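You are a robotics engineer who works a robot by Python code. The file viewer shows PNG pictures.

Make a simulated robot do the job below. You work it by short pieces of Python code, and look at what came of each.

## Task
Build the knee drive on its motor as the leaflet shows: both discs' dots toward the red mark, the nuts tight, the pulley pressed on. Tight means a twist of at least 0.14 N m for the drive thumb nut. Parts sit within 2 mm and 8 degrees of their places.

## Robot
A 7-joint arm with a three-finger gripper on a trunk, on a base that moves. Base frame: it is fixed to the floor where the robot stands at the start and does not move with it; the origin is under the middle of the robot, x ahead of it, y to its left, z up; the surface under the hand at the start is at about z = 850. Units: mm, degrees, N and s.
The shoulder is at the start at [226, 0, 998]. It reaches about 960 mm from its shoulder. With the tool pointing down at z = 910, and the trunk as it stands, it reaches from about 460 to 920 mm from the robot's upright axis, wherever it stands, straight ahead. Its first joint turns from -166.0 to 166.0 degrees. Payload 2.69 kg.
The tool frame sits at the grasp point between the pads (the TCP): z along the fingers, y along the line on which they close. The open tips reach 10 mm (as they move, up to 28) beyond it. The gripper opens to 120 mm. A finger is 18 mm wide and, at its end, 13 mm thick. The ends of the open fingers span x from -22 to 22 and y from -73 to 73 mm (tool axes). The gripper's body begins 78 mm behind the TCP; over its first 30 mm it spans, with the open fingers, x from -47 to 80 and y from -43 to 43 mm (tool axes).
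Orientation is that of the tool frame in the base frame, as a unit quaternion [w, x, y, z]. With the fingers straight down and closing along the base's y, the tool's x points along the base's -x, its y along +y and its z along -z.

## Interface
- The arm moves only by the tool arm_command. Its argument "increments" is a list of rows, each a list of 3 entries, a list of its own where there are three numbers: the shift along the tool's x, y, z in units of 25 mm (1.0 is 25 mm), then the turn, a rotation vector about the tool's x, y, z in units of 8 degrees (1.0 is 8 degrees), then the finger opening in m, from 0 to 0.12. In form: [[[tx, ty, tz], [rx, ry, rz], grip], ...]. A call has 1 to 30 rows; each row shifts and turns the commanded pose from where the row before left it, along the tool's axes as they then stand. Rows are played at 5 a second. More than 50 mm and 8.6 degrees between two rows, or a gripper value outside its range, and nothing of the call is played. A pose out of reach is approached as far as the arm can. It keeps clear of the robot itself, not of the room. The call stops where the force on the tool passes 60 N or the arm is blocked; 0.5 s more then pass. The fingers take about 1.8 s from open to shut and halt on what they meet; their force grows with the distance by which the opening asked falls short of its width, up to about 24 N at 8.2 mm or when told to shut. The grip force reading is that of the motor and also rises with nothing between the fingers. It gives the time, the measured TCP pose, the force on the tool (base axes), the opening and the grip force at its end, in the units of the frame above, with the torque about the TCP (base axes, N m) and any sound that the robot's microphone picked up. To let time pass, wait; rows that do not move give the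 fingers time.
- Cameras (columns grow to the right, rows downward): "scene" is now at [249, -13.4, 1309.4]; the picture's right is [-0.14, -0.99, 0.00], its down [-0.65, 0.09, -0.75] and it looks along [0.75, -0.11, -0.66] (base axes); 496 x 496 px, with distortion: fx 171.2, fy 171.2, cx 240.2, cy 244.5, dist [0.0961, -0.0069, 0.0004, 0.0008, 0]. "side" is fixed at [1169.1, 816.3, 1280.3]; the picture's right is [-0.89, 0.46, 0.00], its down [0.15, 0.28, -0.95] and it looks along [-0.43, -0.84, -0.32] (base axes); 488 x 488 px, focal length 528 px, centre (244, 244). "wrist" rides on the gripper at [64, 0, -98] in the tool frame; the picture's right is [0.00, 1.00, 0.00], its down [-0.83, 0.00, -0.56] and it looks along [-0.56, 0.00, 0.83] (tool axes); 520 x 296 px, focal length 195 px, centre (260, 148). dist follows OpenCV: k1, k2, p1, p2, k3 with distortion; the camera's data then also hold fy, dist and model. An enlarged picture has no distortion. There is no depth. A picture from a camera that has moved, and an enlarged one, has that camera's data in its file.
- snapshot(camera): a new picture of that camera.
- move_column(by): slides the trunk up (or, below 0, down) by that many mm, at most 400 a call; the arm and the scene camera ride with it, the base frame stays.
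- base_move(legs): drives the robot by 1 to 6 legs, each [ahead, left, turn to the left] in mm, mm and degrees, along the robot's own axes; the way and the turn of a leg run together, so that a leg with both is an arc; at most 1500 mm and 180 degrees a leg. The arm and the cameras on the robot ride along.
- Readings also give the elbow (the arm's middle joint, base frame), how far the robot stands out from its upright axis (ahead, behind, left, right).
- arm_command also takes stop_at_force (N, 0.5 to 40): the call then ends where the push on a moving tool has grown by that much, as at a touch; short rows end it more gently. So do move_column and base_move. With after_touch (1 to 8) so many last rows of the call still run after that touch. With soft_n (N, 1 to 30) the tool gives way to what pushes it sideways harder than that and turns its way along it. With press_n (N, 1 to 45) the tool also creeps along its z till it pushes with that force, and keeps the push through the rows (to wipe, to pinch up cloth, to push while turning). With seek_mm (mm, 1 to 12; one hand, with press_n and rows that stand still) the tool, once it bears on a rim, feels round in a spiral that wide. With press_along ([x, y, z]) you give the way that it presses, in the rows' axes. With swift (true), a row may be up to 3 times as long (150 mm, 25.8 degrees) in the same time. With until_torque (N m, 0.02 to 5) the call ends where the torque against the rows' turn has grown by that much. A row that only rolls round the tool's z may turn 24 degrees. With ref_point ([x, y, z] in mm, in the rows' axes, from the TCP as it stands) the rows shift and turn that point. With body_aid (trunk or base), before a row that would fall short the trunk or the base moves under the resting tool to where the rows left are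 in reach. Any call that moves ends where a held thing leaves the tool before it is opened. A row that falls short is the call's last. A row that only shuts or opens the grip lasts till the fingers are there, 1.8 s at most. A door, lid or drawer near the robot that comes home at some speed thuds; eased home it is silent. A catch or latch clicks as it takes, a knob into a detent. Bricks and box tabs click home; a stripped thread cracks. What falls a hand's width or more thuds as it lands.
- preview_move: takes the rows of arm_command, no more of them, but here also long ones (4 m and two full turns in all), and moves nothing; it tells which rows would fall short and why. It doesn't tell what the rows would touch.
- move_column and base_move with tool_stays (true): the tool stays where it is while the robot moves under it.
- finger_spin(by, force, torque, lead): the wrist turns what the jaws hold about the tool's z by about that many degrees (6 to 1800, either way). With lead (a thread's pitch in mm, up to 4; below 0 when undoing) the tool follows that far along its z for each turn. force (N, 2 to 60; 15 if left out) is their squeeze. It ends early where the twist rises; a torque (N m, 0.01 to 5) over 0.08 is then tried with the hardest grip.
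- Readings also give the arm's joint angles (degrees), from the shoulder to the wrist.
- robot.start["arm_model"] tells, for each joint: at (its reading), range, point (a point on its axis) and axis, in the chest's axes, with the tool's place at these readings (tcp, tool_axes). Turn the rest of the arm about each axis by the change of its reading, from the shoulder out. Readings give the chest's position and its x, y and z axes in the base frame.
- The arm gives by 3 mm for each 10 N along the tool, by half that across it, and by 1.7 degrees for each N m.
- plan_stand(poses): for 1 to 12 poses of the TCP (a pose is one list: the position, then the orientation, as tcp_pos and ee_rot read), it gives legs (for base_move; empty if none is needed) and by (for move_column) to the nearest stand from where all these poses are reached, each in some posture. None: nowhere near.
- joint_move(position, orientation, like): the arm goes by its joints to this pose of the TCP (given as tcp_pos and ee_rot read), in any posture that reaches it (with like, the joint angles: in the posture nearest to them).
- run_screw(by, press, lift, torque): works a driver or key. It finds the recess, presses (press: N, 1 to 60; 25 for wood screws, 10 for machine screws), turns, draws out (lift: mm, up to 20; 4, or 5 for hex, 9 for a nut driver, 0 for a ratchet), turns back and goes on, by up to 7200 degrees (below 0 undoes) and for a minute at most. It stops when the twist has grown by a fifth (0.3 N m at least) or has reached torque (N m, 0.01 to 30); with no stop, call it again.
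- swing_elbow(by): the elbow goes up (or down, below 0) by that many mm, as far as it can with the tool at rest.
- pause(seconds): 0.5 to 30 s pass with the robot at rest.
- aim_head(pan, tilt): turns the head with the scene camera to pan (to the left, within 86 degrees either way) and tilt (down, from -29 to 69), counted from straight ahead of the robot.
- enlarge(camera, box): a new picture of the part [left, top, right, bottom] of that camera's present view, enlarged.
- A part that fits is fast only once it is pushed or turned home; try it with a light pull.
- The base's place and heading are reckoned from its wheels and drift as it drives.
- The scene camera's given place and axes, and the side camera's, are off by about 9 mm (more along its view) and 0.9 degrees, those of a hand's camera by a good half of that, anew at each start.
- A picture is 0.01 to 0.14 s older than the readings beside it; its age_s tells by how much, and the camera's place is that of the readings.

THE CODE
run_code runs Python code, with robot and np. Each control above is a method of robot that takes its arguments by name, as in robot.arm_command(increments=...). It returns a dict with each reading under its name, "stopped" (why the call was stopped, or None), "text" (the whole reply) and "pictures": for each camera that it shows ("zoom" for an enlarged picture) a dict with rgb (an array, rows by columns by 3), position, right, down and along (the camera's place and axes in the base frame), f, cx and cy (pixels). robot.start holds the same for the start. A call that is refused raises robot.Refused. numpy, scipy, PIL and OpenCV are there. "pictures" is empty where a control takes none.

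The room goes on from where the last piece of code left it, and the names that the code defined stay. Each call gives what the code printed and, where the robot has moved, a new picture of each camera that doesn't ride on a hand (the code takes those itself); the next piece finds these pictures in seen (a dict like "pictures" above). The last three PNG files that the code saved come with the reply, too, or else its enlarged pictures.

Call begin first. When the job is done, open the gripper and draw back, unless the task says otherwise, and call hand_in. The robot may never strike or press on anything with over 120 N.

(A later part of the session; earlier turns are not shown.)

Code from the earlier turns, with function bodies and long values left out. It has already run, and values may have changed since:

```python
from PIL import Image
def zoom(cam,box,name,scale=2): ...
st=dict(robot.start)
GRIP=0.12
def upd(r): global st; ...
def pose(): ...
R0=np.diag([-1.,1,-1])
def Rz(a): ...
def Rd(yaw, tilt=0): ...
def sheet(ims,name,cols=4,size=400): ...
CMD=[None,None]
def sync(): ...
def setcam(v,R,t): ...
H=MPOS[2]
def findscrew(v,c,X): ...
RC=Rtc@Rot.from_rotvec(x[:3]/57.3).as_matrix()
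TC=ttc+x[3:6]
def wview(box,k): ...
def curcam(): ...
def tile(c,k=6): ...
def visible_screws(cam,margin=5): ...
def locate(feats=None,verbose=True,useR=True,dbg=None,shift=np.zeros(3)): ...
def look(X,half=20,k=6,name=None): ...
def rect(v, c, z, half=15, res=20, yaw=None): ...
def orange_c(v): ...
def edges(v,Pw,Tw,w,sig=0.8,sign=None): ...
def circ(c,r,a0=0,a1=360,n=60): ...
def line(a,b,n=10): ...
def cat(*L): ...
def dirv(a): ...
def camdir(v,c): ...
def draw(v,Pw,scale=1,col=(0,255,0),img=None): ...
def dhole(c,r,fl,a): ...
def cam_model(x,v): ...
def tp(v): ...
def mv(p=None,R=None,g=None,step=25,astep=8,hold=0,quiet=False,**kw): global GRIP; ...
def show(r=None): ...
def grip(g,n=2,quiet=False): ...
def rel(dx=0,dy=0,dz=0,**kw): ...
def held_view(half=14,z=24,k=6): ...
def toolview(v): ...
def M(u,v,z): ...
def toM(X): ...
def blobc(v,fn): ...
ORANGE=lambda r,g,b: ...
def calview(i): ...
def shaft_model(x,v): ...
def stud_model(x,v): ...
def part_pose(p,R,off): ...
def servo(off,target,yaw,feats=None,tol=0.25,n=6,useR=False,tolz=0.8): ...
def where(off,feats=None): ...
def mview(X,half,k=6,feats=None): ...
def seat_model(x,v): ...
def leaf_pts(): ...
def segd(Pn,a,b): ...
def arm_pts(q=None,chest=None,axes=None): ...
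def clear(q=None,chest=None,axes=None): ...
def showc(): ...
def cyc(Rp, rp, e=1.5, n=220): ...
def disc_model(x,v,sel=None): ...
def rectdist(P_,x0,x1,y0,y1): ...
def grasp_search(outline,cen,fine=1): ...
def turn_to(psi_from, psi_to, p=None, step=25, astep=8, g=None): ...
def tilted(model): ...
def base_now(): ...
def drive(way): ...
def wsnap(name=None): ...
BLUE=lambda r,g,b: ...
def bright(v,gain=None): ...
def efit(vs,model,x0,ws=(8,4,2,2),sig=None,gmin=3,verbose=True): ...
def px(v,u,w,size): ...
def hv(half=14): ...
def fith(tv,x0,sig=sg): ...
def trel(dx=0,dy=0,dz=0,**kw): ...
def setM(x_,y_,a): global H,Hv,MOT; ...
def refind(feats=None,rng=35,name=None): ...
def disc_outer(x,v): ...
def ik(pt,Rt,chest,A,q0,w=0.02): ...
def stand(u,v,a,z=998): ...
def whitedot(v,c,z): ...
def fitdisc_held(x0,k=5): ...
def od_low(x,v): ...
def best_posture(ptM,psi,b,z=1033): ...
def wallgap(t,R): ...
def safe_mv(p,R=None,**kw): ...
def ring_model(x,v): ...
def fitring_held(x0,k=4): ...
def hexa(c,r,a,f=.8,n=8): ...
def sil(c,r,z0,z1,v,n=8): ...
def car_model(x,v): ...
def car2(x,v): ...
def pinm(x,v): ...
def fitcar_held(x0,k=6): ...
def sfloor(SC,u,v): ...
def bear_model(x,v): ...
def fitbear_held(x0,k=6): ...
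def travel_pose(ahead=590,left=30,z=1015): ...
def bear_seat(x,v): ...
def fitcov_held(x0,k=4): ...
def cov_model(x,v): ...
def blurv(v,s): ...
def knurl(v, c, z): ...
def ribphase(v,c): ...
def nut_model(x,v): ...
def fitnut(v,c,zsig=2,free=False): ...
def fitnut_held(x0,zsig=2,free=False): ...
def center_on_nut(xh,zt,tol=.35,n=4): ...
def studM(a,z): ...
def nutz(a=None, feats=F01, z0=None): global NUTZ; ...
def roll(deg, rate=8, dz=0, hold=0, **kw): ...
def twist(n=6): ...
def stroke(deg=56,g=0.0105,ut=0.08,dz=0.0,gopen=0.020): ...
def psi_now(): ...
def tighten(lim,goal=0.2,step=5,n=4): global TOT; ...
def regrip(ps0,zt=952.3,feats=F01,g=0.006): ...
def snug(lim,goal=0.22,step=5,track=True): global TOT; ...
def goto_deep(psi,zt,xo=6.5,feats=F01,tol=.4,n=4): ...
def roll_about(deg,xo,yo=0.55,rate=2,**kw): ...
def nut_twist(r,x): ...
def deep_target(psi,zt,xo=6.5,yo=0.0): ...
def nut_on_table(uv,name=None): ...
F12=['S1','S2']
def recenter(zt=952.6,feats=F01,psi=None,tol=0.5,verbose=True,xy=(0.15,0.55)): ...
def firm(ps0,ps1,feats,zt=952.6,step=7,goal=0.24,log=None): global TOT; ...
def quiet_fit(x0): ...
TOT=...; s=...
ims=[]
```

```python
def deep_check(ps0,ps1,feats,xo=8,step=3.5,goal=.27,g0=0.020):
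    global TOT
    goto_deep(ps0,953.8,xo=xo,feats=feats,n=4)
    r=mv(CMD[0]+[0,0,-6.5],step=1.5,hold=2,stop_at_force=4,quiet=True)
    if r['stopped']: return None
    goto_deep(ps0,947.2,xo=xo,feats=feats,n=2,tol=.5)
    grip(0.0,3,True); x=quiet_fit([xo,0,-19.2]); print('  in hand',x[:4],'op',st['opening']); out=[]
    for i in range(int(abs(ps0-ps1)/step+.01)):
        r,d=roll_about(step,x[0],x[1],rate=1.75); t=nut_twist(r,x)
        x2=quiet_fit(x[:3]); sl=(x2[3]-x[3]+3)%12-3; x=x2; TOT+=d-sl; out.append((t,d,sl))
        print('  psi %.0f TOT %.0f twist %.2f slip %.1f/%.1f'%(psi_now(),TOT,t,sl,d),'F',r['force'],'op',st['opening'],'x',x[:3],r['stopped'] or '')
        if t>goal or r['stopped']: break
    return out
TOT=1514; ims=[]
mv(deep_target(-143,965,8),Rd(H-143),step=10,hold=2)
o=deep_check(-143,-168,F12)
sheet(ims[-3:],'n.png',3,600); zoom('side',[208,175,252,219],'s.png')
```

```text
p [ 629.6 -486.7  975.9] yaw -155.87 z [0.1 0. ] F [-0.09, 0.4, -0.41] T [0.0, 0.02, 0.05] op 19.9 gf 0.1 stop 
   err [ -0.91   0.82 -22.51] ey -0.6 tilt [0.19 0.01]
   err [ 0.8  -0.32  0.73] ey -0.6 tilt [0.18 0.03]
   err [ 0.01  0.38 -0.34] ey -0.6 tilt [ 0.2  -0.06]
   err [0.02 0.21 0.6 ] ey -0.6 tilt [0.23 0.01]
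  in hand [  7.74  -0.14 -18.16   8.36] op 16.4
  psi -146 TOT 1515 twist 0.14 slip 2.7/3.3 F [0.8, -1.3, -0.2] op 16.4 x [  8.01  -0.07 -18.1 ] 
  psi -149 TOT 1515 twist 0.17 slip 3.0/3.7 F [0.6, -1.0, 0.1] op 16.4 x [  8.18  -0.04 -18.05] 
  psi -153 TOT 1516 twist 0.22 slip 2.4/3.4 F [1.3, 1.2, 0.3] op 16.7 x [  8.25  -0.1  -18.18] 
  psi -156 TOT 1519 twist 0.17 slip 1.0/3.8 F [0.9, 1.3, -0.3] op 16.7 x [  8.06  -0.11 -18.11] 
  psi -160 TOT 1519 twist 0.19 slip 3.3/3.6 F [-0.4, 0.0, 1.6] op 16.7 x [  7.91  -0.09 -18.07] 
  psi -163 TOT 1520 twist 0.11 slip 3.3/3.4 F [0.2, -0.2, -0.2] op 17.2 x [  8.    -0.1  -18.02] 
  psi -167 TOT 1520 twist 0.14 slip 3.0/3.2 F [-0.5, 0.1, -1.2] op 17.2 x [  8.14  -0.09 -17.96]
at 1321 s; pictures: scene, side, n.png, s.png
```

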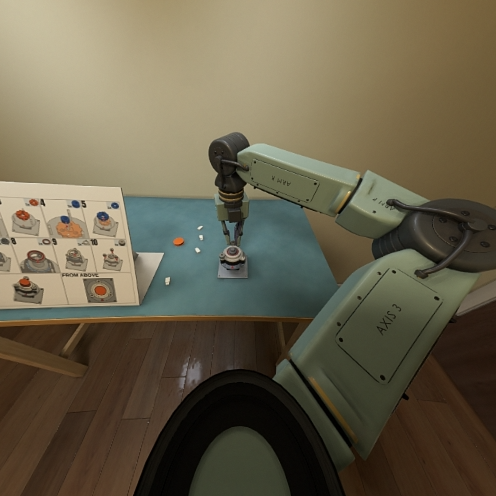

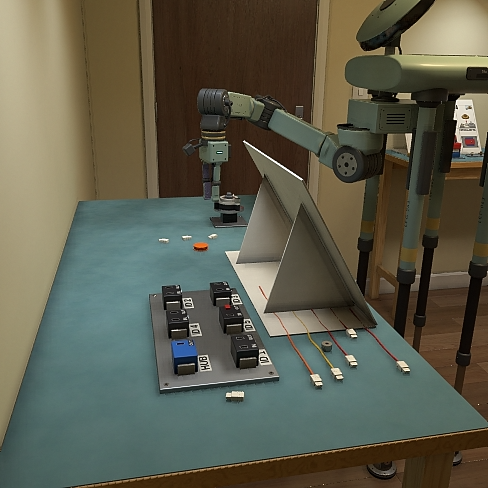

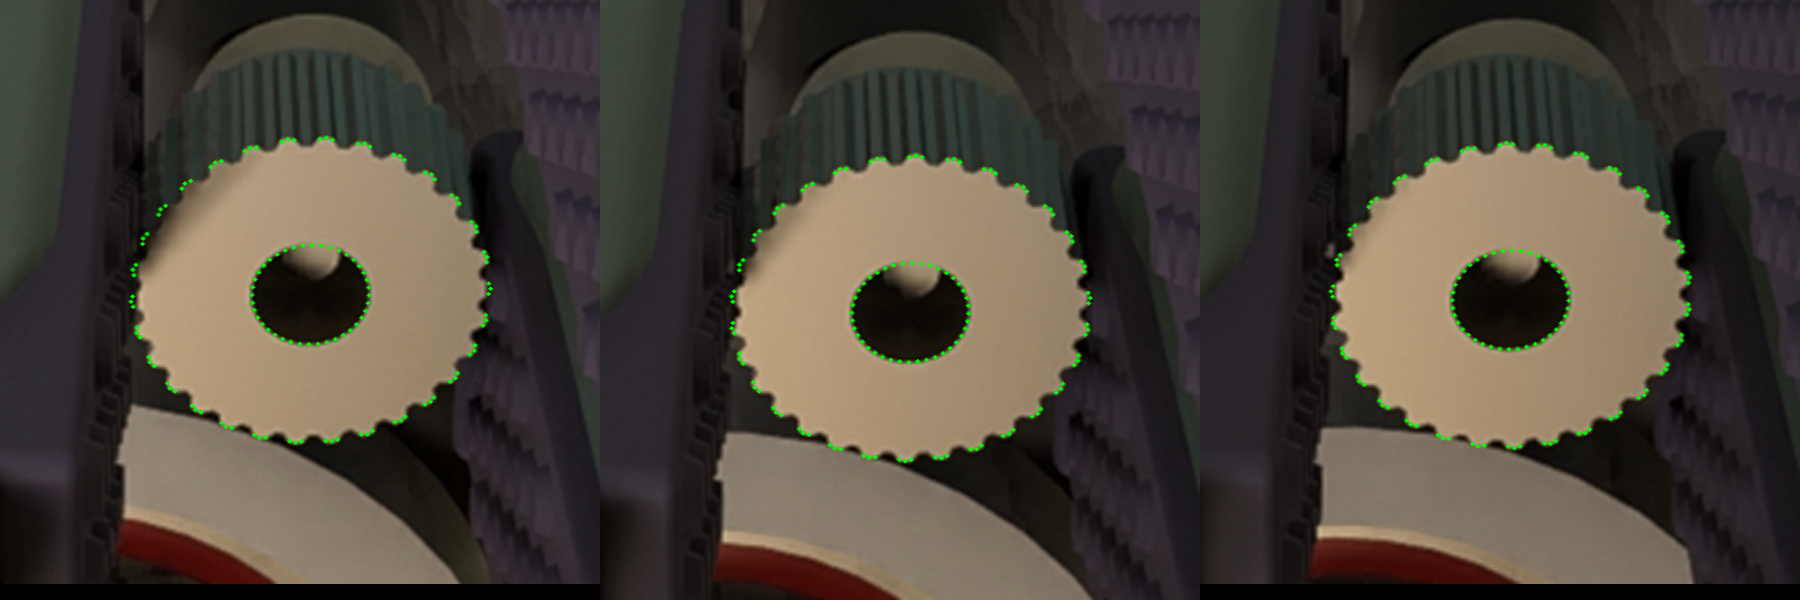

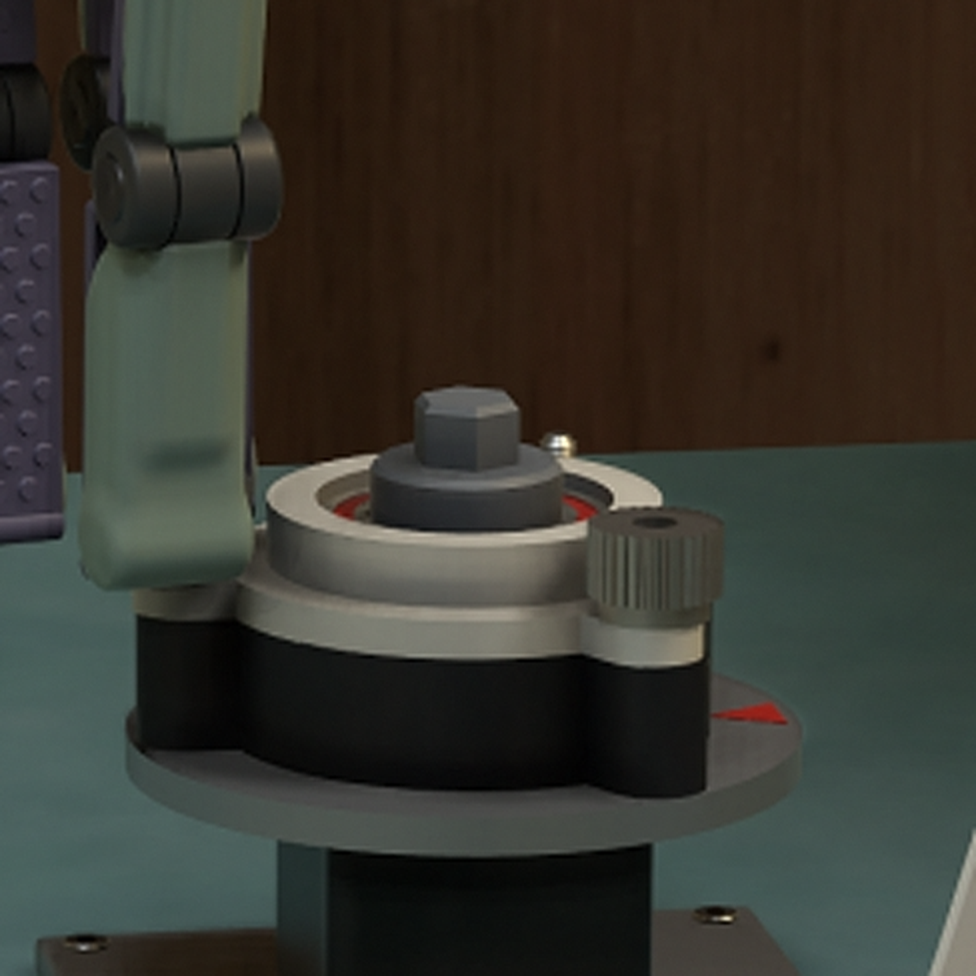

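```python
grip(0.020,3,True); roll_about(-8,8,0,rate=8); mv(CMD[0]+[0,0,25],step=5,quiet=True); mv(CMD[0]+[0,0,35],hold=1)
sync(); ok=safe_mv(travel_pose(),Rd(H-90))
drive([(-755,-30,0)])
cl=[clear(np.array(st['joint angles']),*(lambda c,A:(c,A.T))(*stand(-755,vv,0,st['chest position'][2]))) for vv in range(0,1001,100)]
print(np.min(cl,0).round())
if ok and np.min(cl)>80:
    drive([(-755,1000,0)]); showc()
    ok=safe_mv(M(-10,830,1010),Rd(H-90),g=0.09); ok=ok and safe_mv(M(-10,800,960),Rd(H-90))
    v=look(M(-10,720,855),95,5); VL2=v
    im=rect(bright(v),M(-10,720,0),853,90,6); Image.fromarray(im).save('r.png'); wsnap('w.png')
```

```text
p [ 631.8 -488.1 1007.9] yaw -172.78 z [0.3 0.1] F [-0.1, -0.1, 0.2] T [-0.02, 0.0, -0.01] op 19.9 gf 0.0 stop 
p [ 568.9 -474.8 1013.9] yaw -103.24 z [-0.2  0. ] F [0.3, -0.1, -0.4] T [0.0, -0.01, -0.03] op 19.9 gf 0.1 stop 
clear upper,fore,hand,fingers,cam [401. 276. 242. 240. 164.] elbow M [-184. -298. 1137.] q [58.9, 107.9, -61.6, 116.5, -60.2, 105.6, -24.0]
base [-754.11  -31.13   -0.17] tcp M [-161.98   -2.96 1013.6 ] op 19.9 0.1 None
[314. 228. 149.  95. 159.]
base [-768.45  990.86    0.43] tcp M [-174.56 1025.42 1015.6 ] op 19.9 0.1 None
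clear upper,fore,hand,fingers,cam [322. 310. 379. 360. 383.] elbow M [-337.  722. 1136.] q [58.9, 107.9, -61.7, 116.4, -60.2, 105.6, -23.8]
p [ 773.7  328.9 1008. ] yaw -103.24 z [0.  0.2] F [-0.2, 0.2, -0.5] T [0.0, -0.01, -0.01] op 90.1 gf 0.1 stop 
clear upper,fore,hand,fingers,cam [320. 187. 153. 153. 154.] elbow M [-336.  723. 1132.] q [59.3, 108.3, -76.2, 78.3, -73.9, 106.6, -66.1]
p [765.1 298.2 957.5] yaw -103.24 z [-0.1  0.1] F [-0.5, 0.0, 0.1] T [-0.01, -0.01, -0.04] op 90.1 gf 0.0 stop 
clear upper,fore,hand,fingers,cam [315. 143. 121. 122. 122.] elbow M [-348.  705. 1106.] q [62.5, 104.2, -78.9, 80.7, -77.3, 102.9, -68.7]
at 1344 s; pictures: scene, side, r.png, w.png
```

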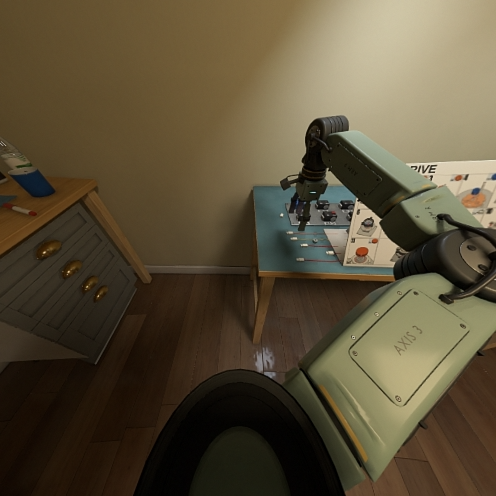

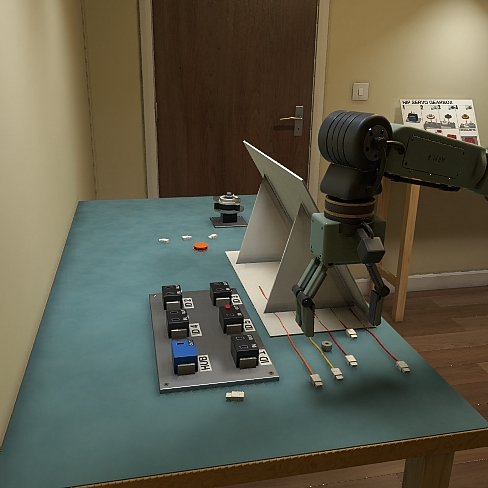

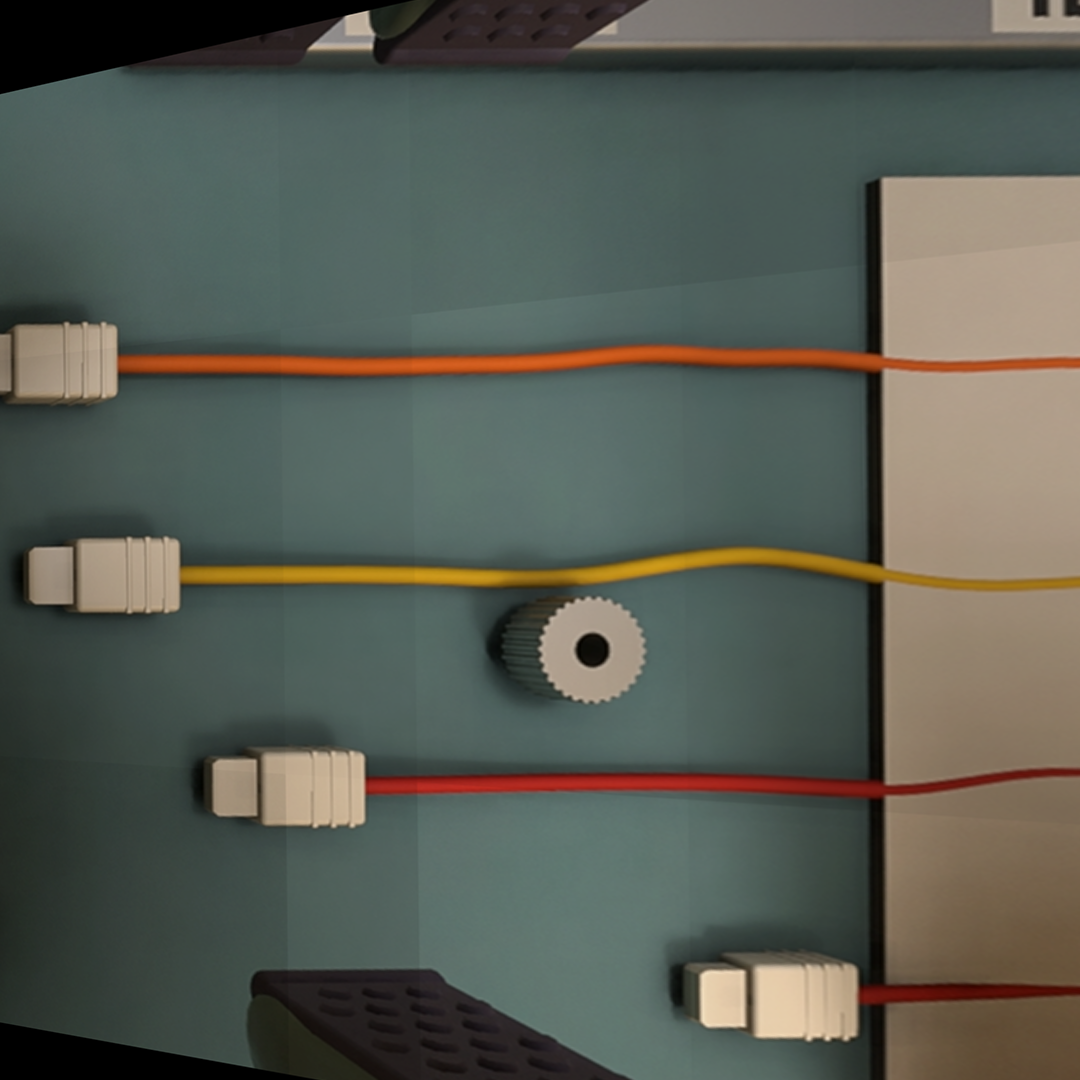

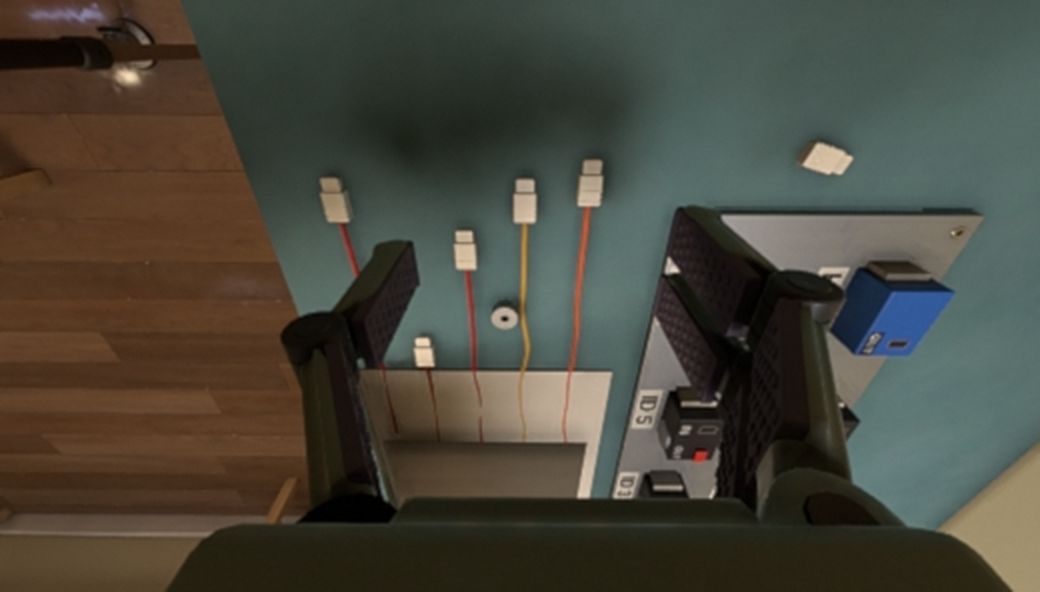

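```python
ims=[]
N1=nut_on_table((-27.7,718))
TILT=-6; RT=Rd(H-90,TILT); print('tool z in M',Rz(H).T@RT[:,2])
Xn=np.r_[N1[:2],862.3]
def tcp_for(xh,R): return Xn-R@R0@np.array(xh,float)
P1=tcp_for([-.3,.3,-40],RT); print(toM(P1))
ok=safe_mv(P1+Rz(H)@[0,70,5],RT,g=0.0215,hold=6,lim=(85,70,80,45,50))
q,e=ik(P1,RT,np.array(st['chest position']),np.array(st['chest axes']).T,np.array(st['joint angles'])); print('at nut',clear(q).round())
r=mv(P1+Rz(H)@[0,30,0],step=5,hold=2,stop_at_force=3); showc()
zoom('scene',[250,100,400,280],'sc.png'); wsnap('w.png')
```

```text
nut [-27.87 718.22 862.32] res 0.11
tool z in M [ 0.   -0.1  -0.99]
[-28.17 722.1  902.11]
p [744.7 295.7 904.5] yaw -103.25 z [-1.3 -5.7] F [-0.26, 0.06, -0.39] T [-0.01, -0.01, 0.0] op 20.7 gf 0.1 stop 
clear upper,fore,hand,fingers,cam [321. 147. 124. 124. 125.] elbow M [-365.  690. 1091.] q [66.2, 102.2, -83.2, 90.7, -83.0, 99.0, -64.4]
at nut [332.  85.  55.  56.  55.]
p [735.3 256.5 900.5] yaw -103.25 z [-1.2 -5.6] F [-0.31, -0.2, 0.08] T [0.04, 0.02, -0.04] op 20.7 gf 0.2 stop 
clear upper,fore,hand,fingers,cam [329. 111.  85.  85.  85.] elbow M [-376.  682. 1087.] q [68.3, 101.6, -83.9, 87.3, -84.2, 98.5, -70.0]
at 1349 s; pictures: scene, side, sc.png, w.png
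```

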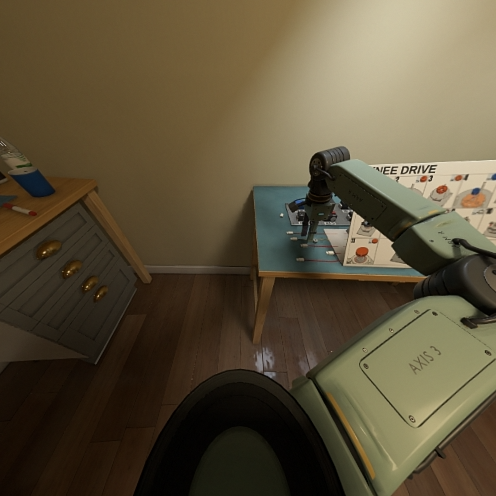

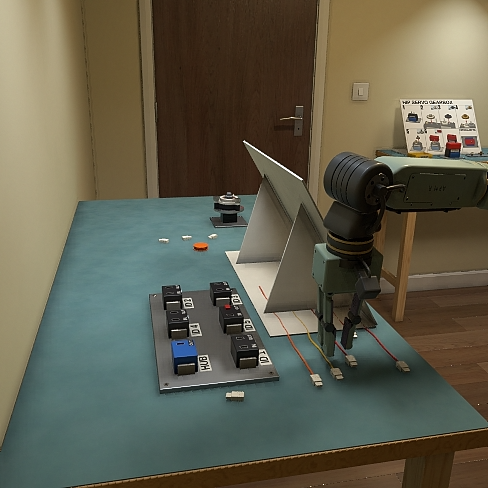

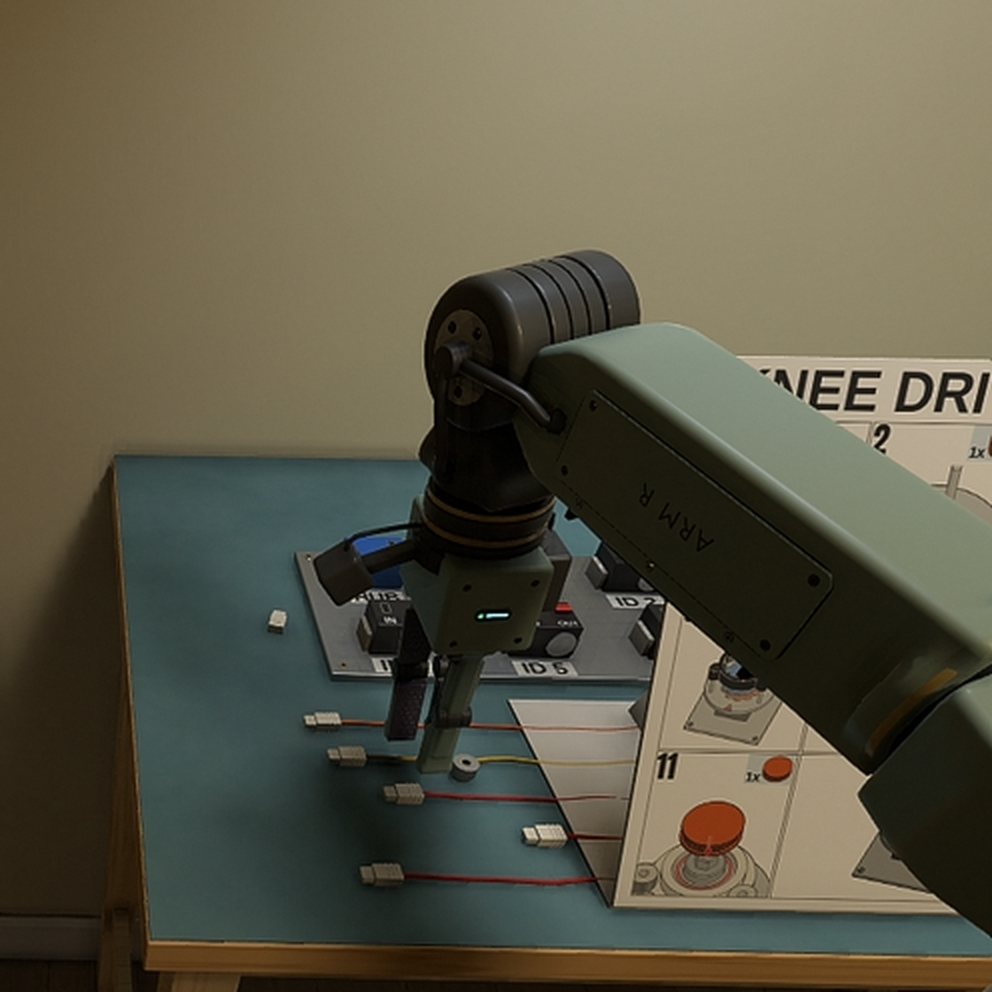

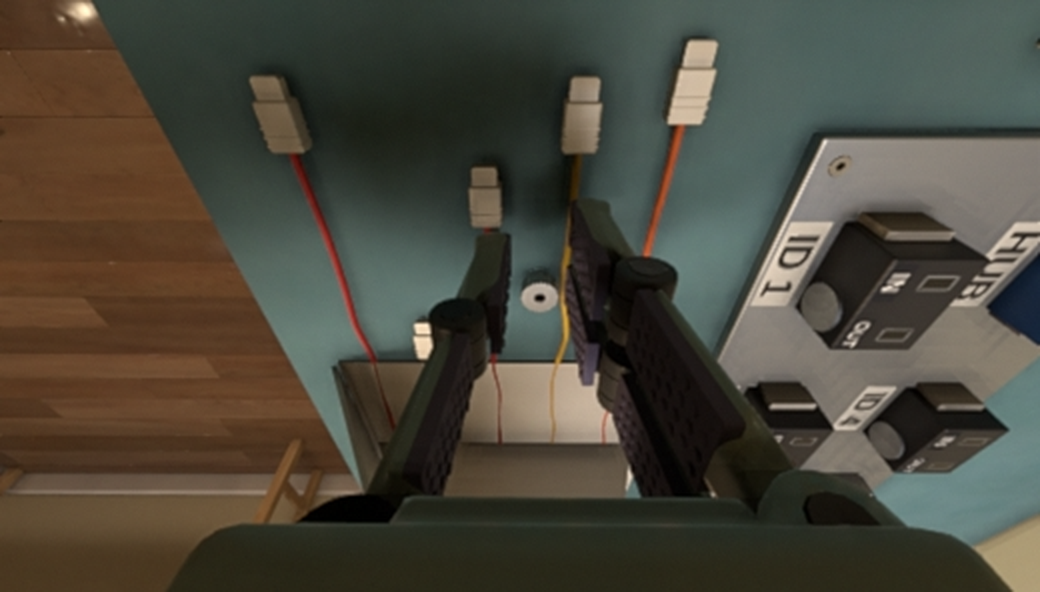

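```python
ims=[]
def nut_rel(z=862.3):
    # nut standing upright on the table, position in the hand frame (camera-relative, free of pose noise)
    p,R=pose(); v=bright(look(Xn,14,6)); v=setcam(v,R@RC,p+R@TC); x,sc=fitnut(v,Xn,1.5); ims.append(draw(v,nut_model(x,v)[0],2))
    xh=(R@R0).T@(x[:3]-p); print('  nut in hand',xh,'res %.2f'%sc); return xh
r=mv(P1,step=4,hold=3,stop_at_force=3); showc()
if not r['stopped']:
    xh=nut_rel(); trel(xh[0]+.3,xh[1]-.3,xh[2]+32,step=4,hold=3,quiet=True); xh=nut_rel()
    trel((xh[0]+.3)*.7,(xh[1]-.3)*.7,0,step=4,hold=2,quiet=True)
    r=trel(0,0,xh[2]+21.7,step=2,hold=3,stop_at_force=3); xh=nut_rel(); showc()
sheet(ims,'n.png',3,600); zoom('side',[295,310,385,400],'s2.png'); zoom('scene',[270,130,380,270],'sc.png')
```

```text
p [730.1 227.2 900.7] yaw -103.25 z [-1.3 -5.7] F [-0.01, -0.12, -0.07] T [-0.01, -0.03, 0.01] op 20.7 gf 0.0 stop 
clear upper,fore,hand,fingers,cam [333.  87.  56.  58.  56.] elbow M [-381.  679. 1086.] q [69.3, 101.4, -84.2, 84.1, -84.8, 98.3, -74.3]
  nut in hand [  0.24   1.25 -38.66] res 0.11
  nut in hand [ -0.99   0.22 -31.33] res 0.10
p [730.  226.5 883.4] yaw -103.25 z [-1.3 -5.7] F [0.2, -0.09, -0.1] T [-0.01, -0.03, 0.01] op 20.7 gf 0.1 stop 
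  nut in hand [ -0.35   1.03 -22.06] res 0.09
clear upper,fore,hand,fingers,cam [330.  80.  56.  60.  57.] elbow M [-382.  677. 1077.] q [69.6, 100.2, -85.3, 84.7, -85.9, 97.0, -74.2]
at 1355 s; pictures: scene, side, n.png, s2.png, sc.png
```

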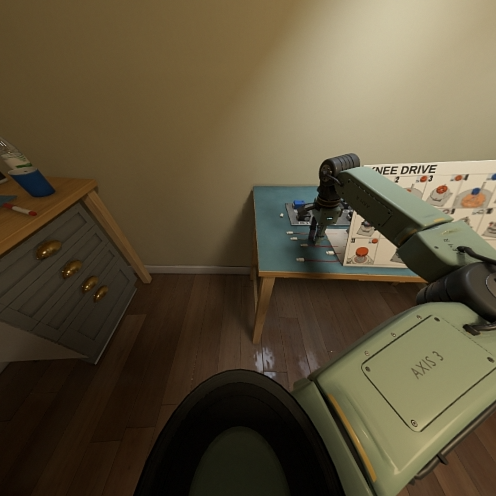

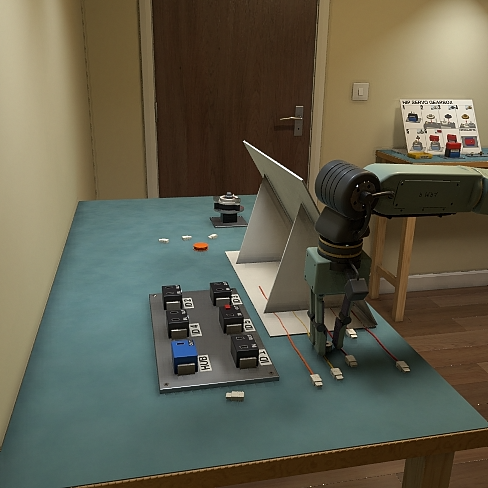

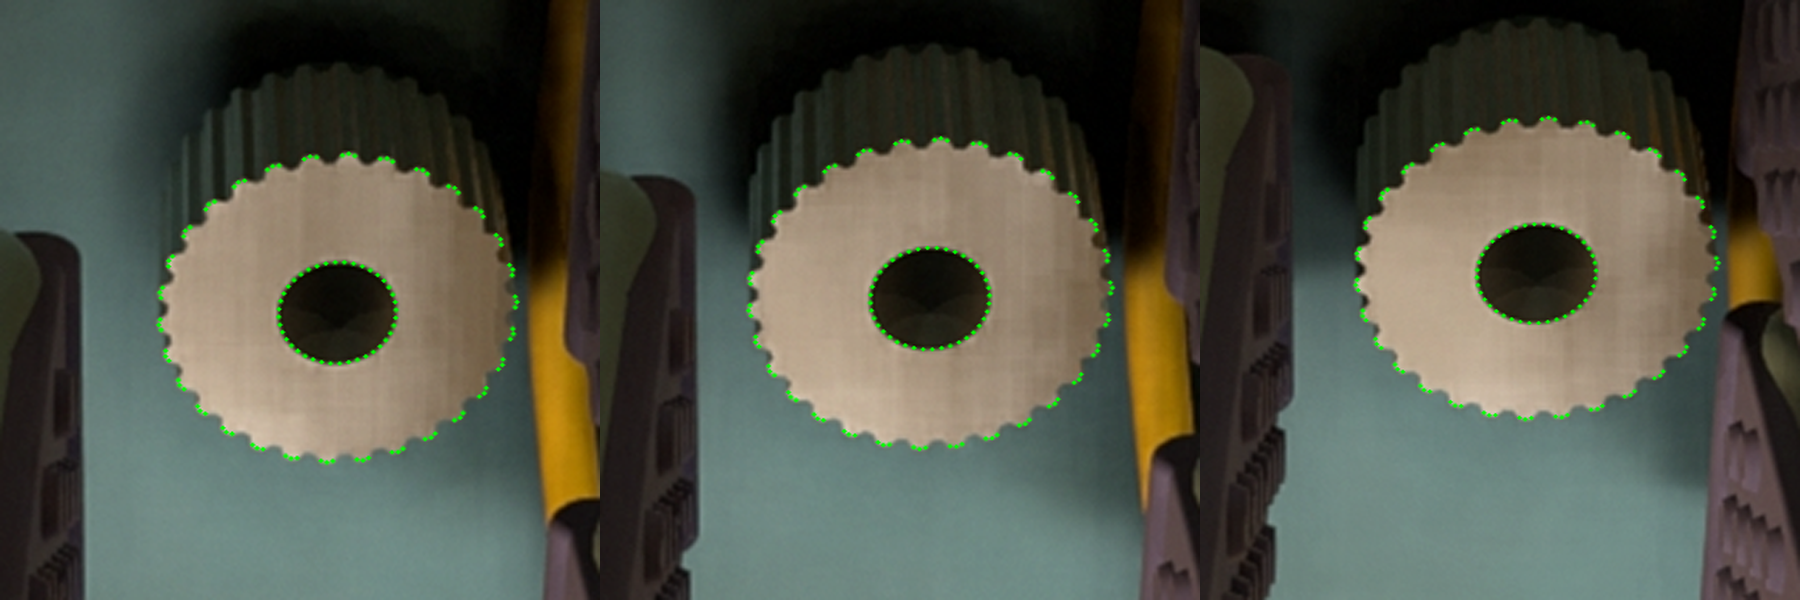

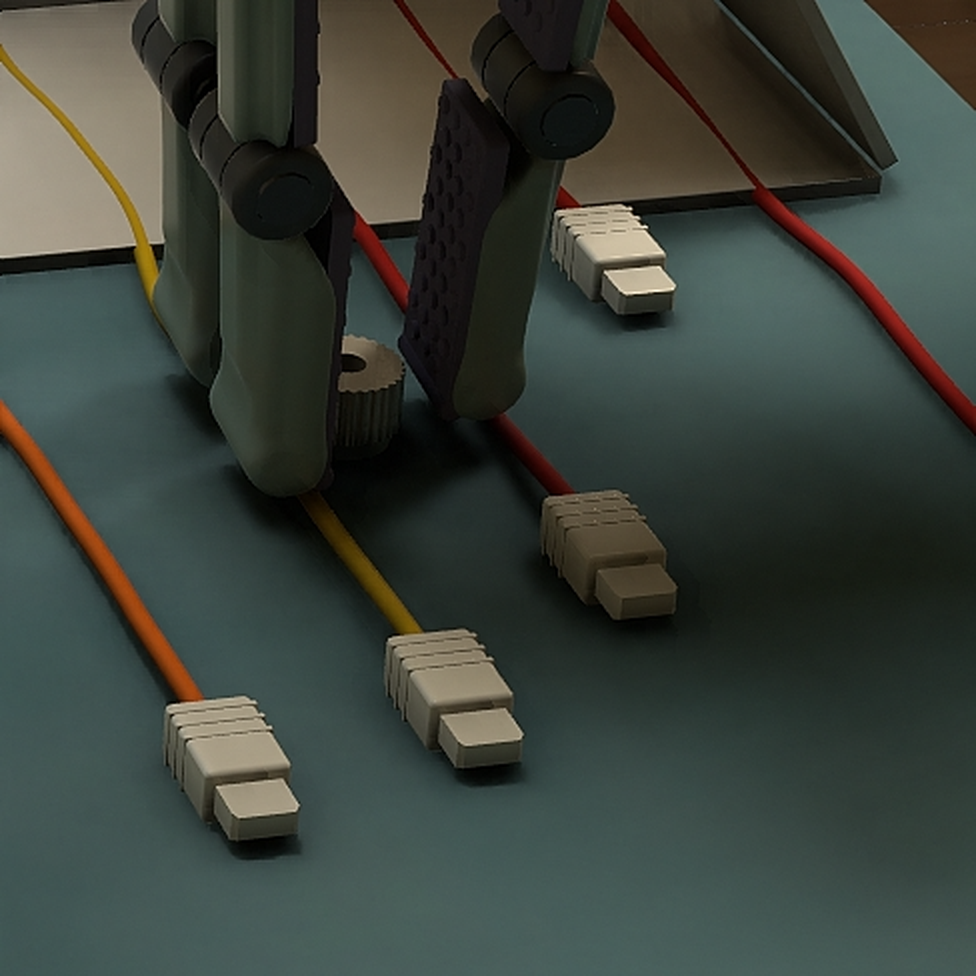

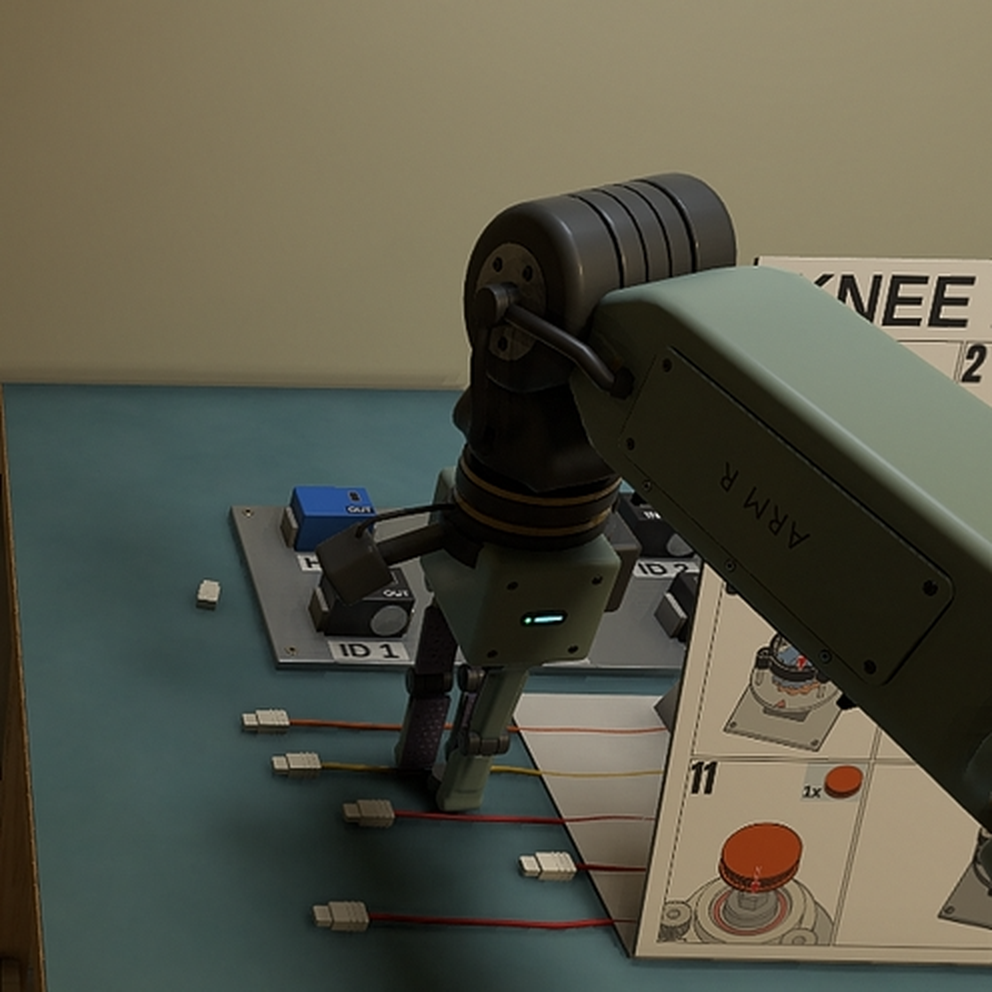

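```python
ims=[]
trel(0,0.5,-0.8,step=1,hold=2,stop_at_force=2)
grip(0.0105,3); x=fitnut_held([-.3,.45,-21.3],1)
mv(CMD[0]+[0,0,3],step=1.5,hold=2); x=fitnut_held(x[:3],1)
upd(robot.pause(seconds=1)); x=fitnut_held(x[:3],1)
sheet(ims,'n.png',3,600); zoom('side',[305,320,355,370],'s2.png')
```

```text
p [729.4 224.3 883.3] yaw -103.25 z [-1.3 -5.7] F [0.35, 0.03, -0.01] T [-0.01, 0.0, -0.01] op 20.7 gf 0.1 stop 
p [729.4 224.3 883.3] yaw -103.25 z [-1.3 -5.7] F [0.04, 0.12, -0.18] T [0.04, 0.03, -0.02] op 16.1 gf 14.8 stop 
  nut in hand [  3.51   0.82 -27.68  17.28   7.98   0.5    2.84] res 1.00
p [730.5 225.1 886.8] yaw -103.25 z [-1.3 -5.7] F [0.06, 0.36, -0.28] T [0.0, -0.02, -0.01] op 16.1 gf 15.0 stop 
  nut in hand [  2.81   0.69 -26.53   9.77   7.98   0.5    2.81] res 1.02
  nut in hand [  2.62   0.67 -26.18   9.71   7.98   0.5    2.81] res 1.01
at 1359 s; pictures: scene, side, n.png, s2.png
```

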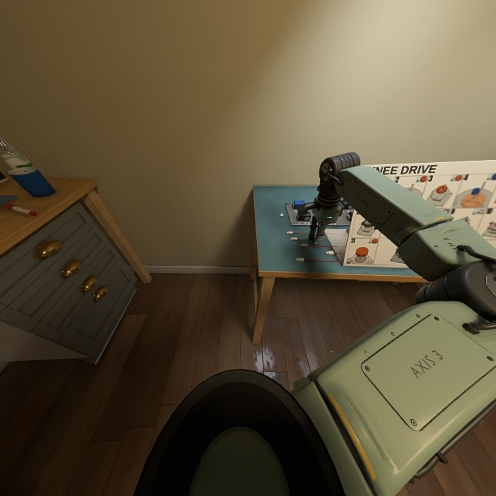

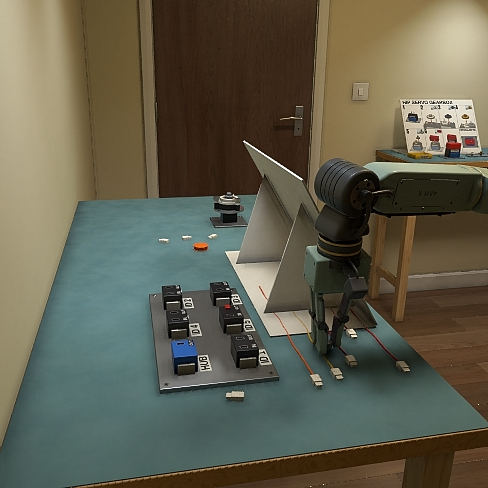

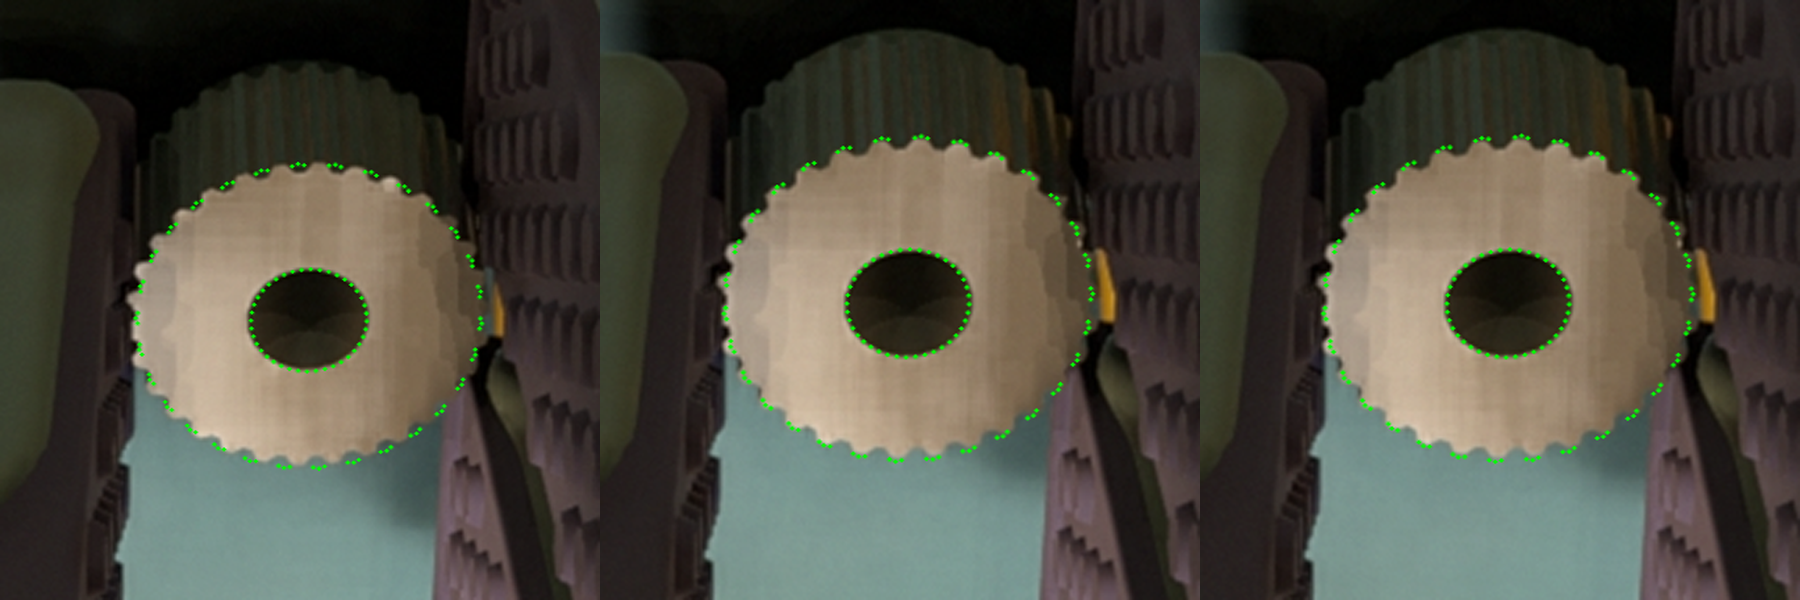

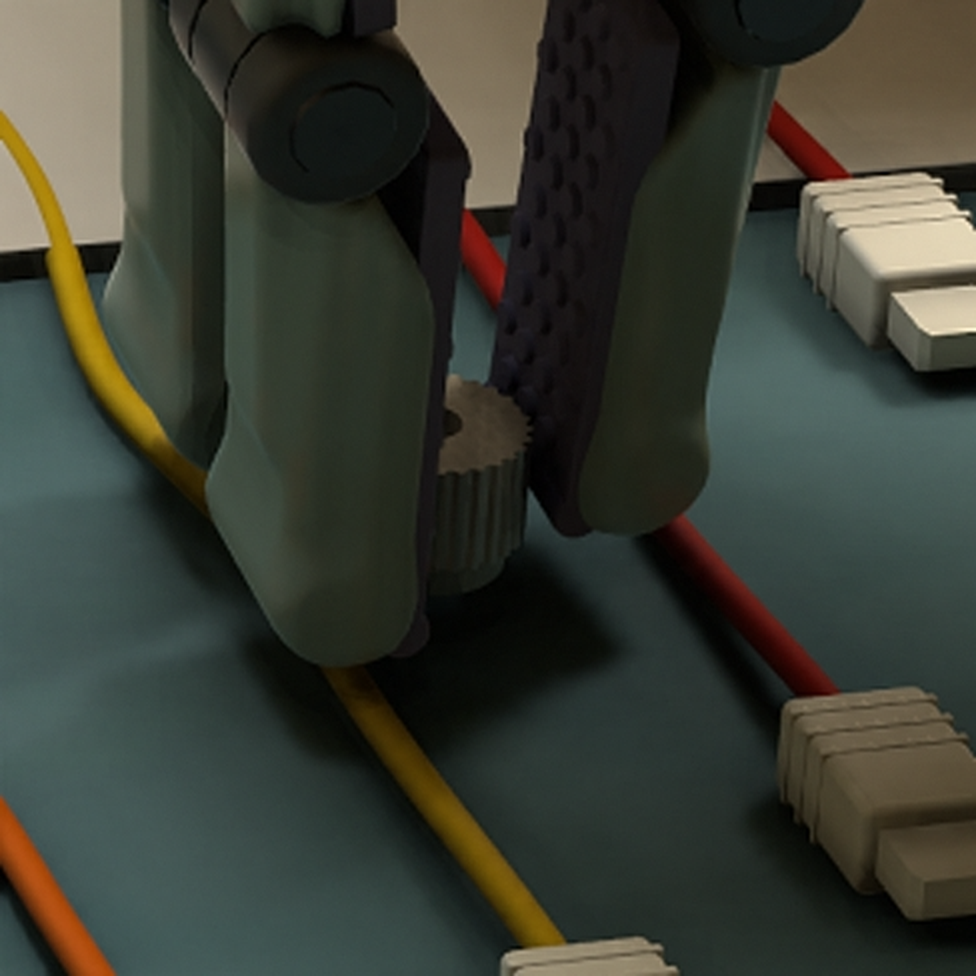

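```python
ims=[]
mv(CMD[0]+[0,0,11],step=2,quiet=True); Xn=Xn+[0,0,14]; xh=nut_rel()
d=Rz(H)@np.array([-17,137,0.]); mv(CMD[0]+d,step=7,hold=2); Xn=Xn+d; xh=nut_rel(); showc()
p,R=pose(); print('nut top z',(p+R@R0@xh)[2])
r=mv(CMD[0]+[0,0,-11],step=2.5,quiet=True)
r=mv(CMD[0]+[0,0,-4],step=.7,hold=1,stop_at_force=1.5); Xn[2]=862.3; xh=nut_rel()
p,R=pose(); print('nut top z',(p+R@R0@xh)[2])
sheet(ims,'n.png',3,600); zoom('side',[335,360,405,430],'s2.png')
```

```text
nut in hand [ -0.09   0.42 -21.16] res 0.16
p [745.9 362.3 897.1] yaw -103.25 z [-1.3 -5.7] F [-0.27, 0.08, -0.18] T [0.0, -0.02, 0.01] op 16.1 gf 15.1 stop 
  nut in hand [ -0.04   0.4  -21.24] res 0.17
clear upper,fore,hand,fingers,cam [314. 194. 188. 186. 189.] elbow M [-353.  698. 1095.] q [63.9, 102.8, -83.3, 98.5, -81.2, 97.9, -54.3]
nut top z 875.9637273306088
p [745.4 361.  883.8] yaw -103.24 z [-1.2 -5.7] F [0.1, -0.6, 0.0] T [0.01, 0.01, -0.03] op 16.1 gf 15.3 stop stopped in row 7: the force on the tool changed by as much as was asked; the commanded pose now lies on the ro
  nut in hand [ -0.21   0.4  -20.9 ] res 0.13
nut top z 862.9922142008802
at 1368 s; pictures: scene, side, n.png, s2.png
```

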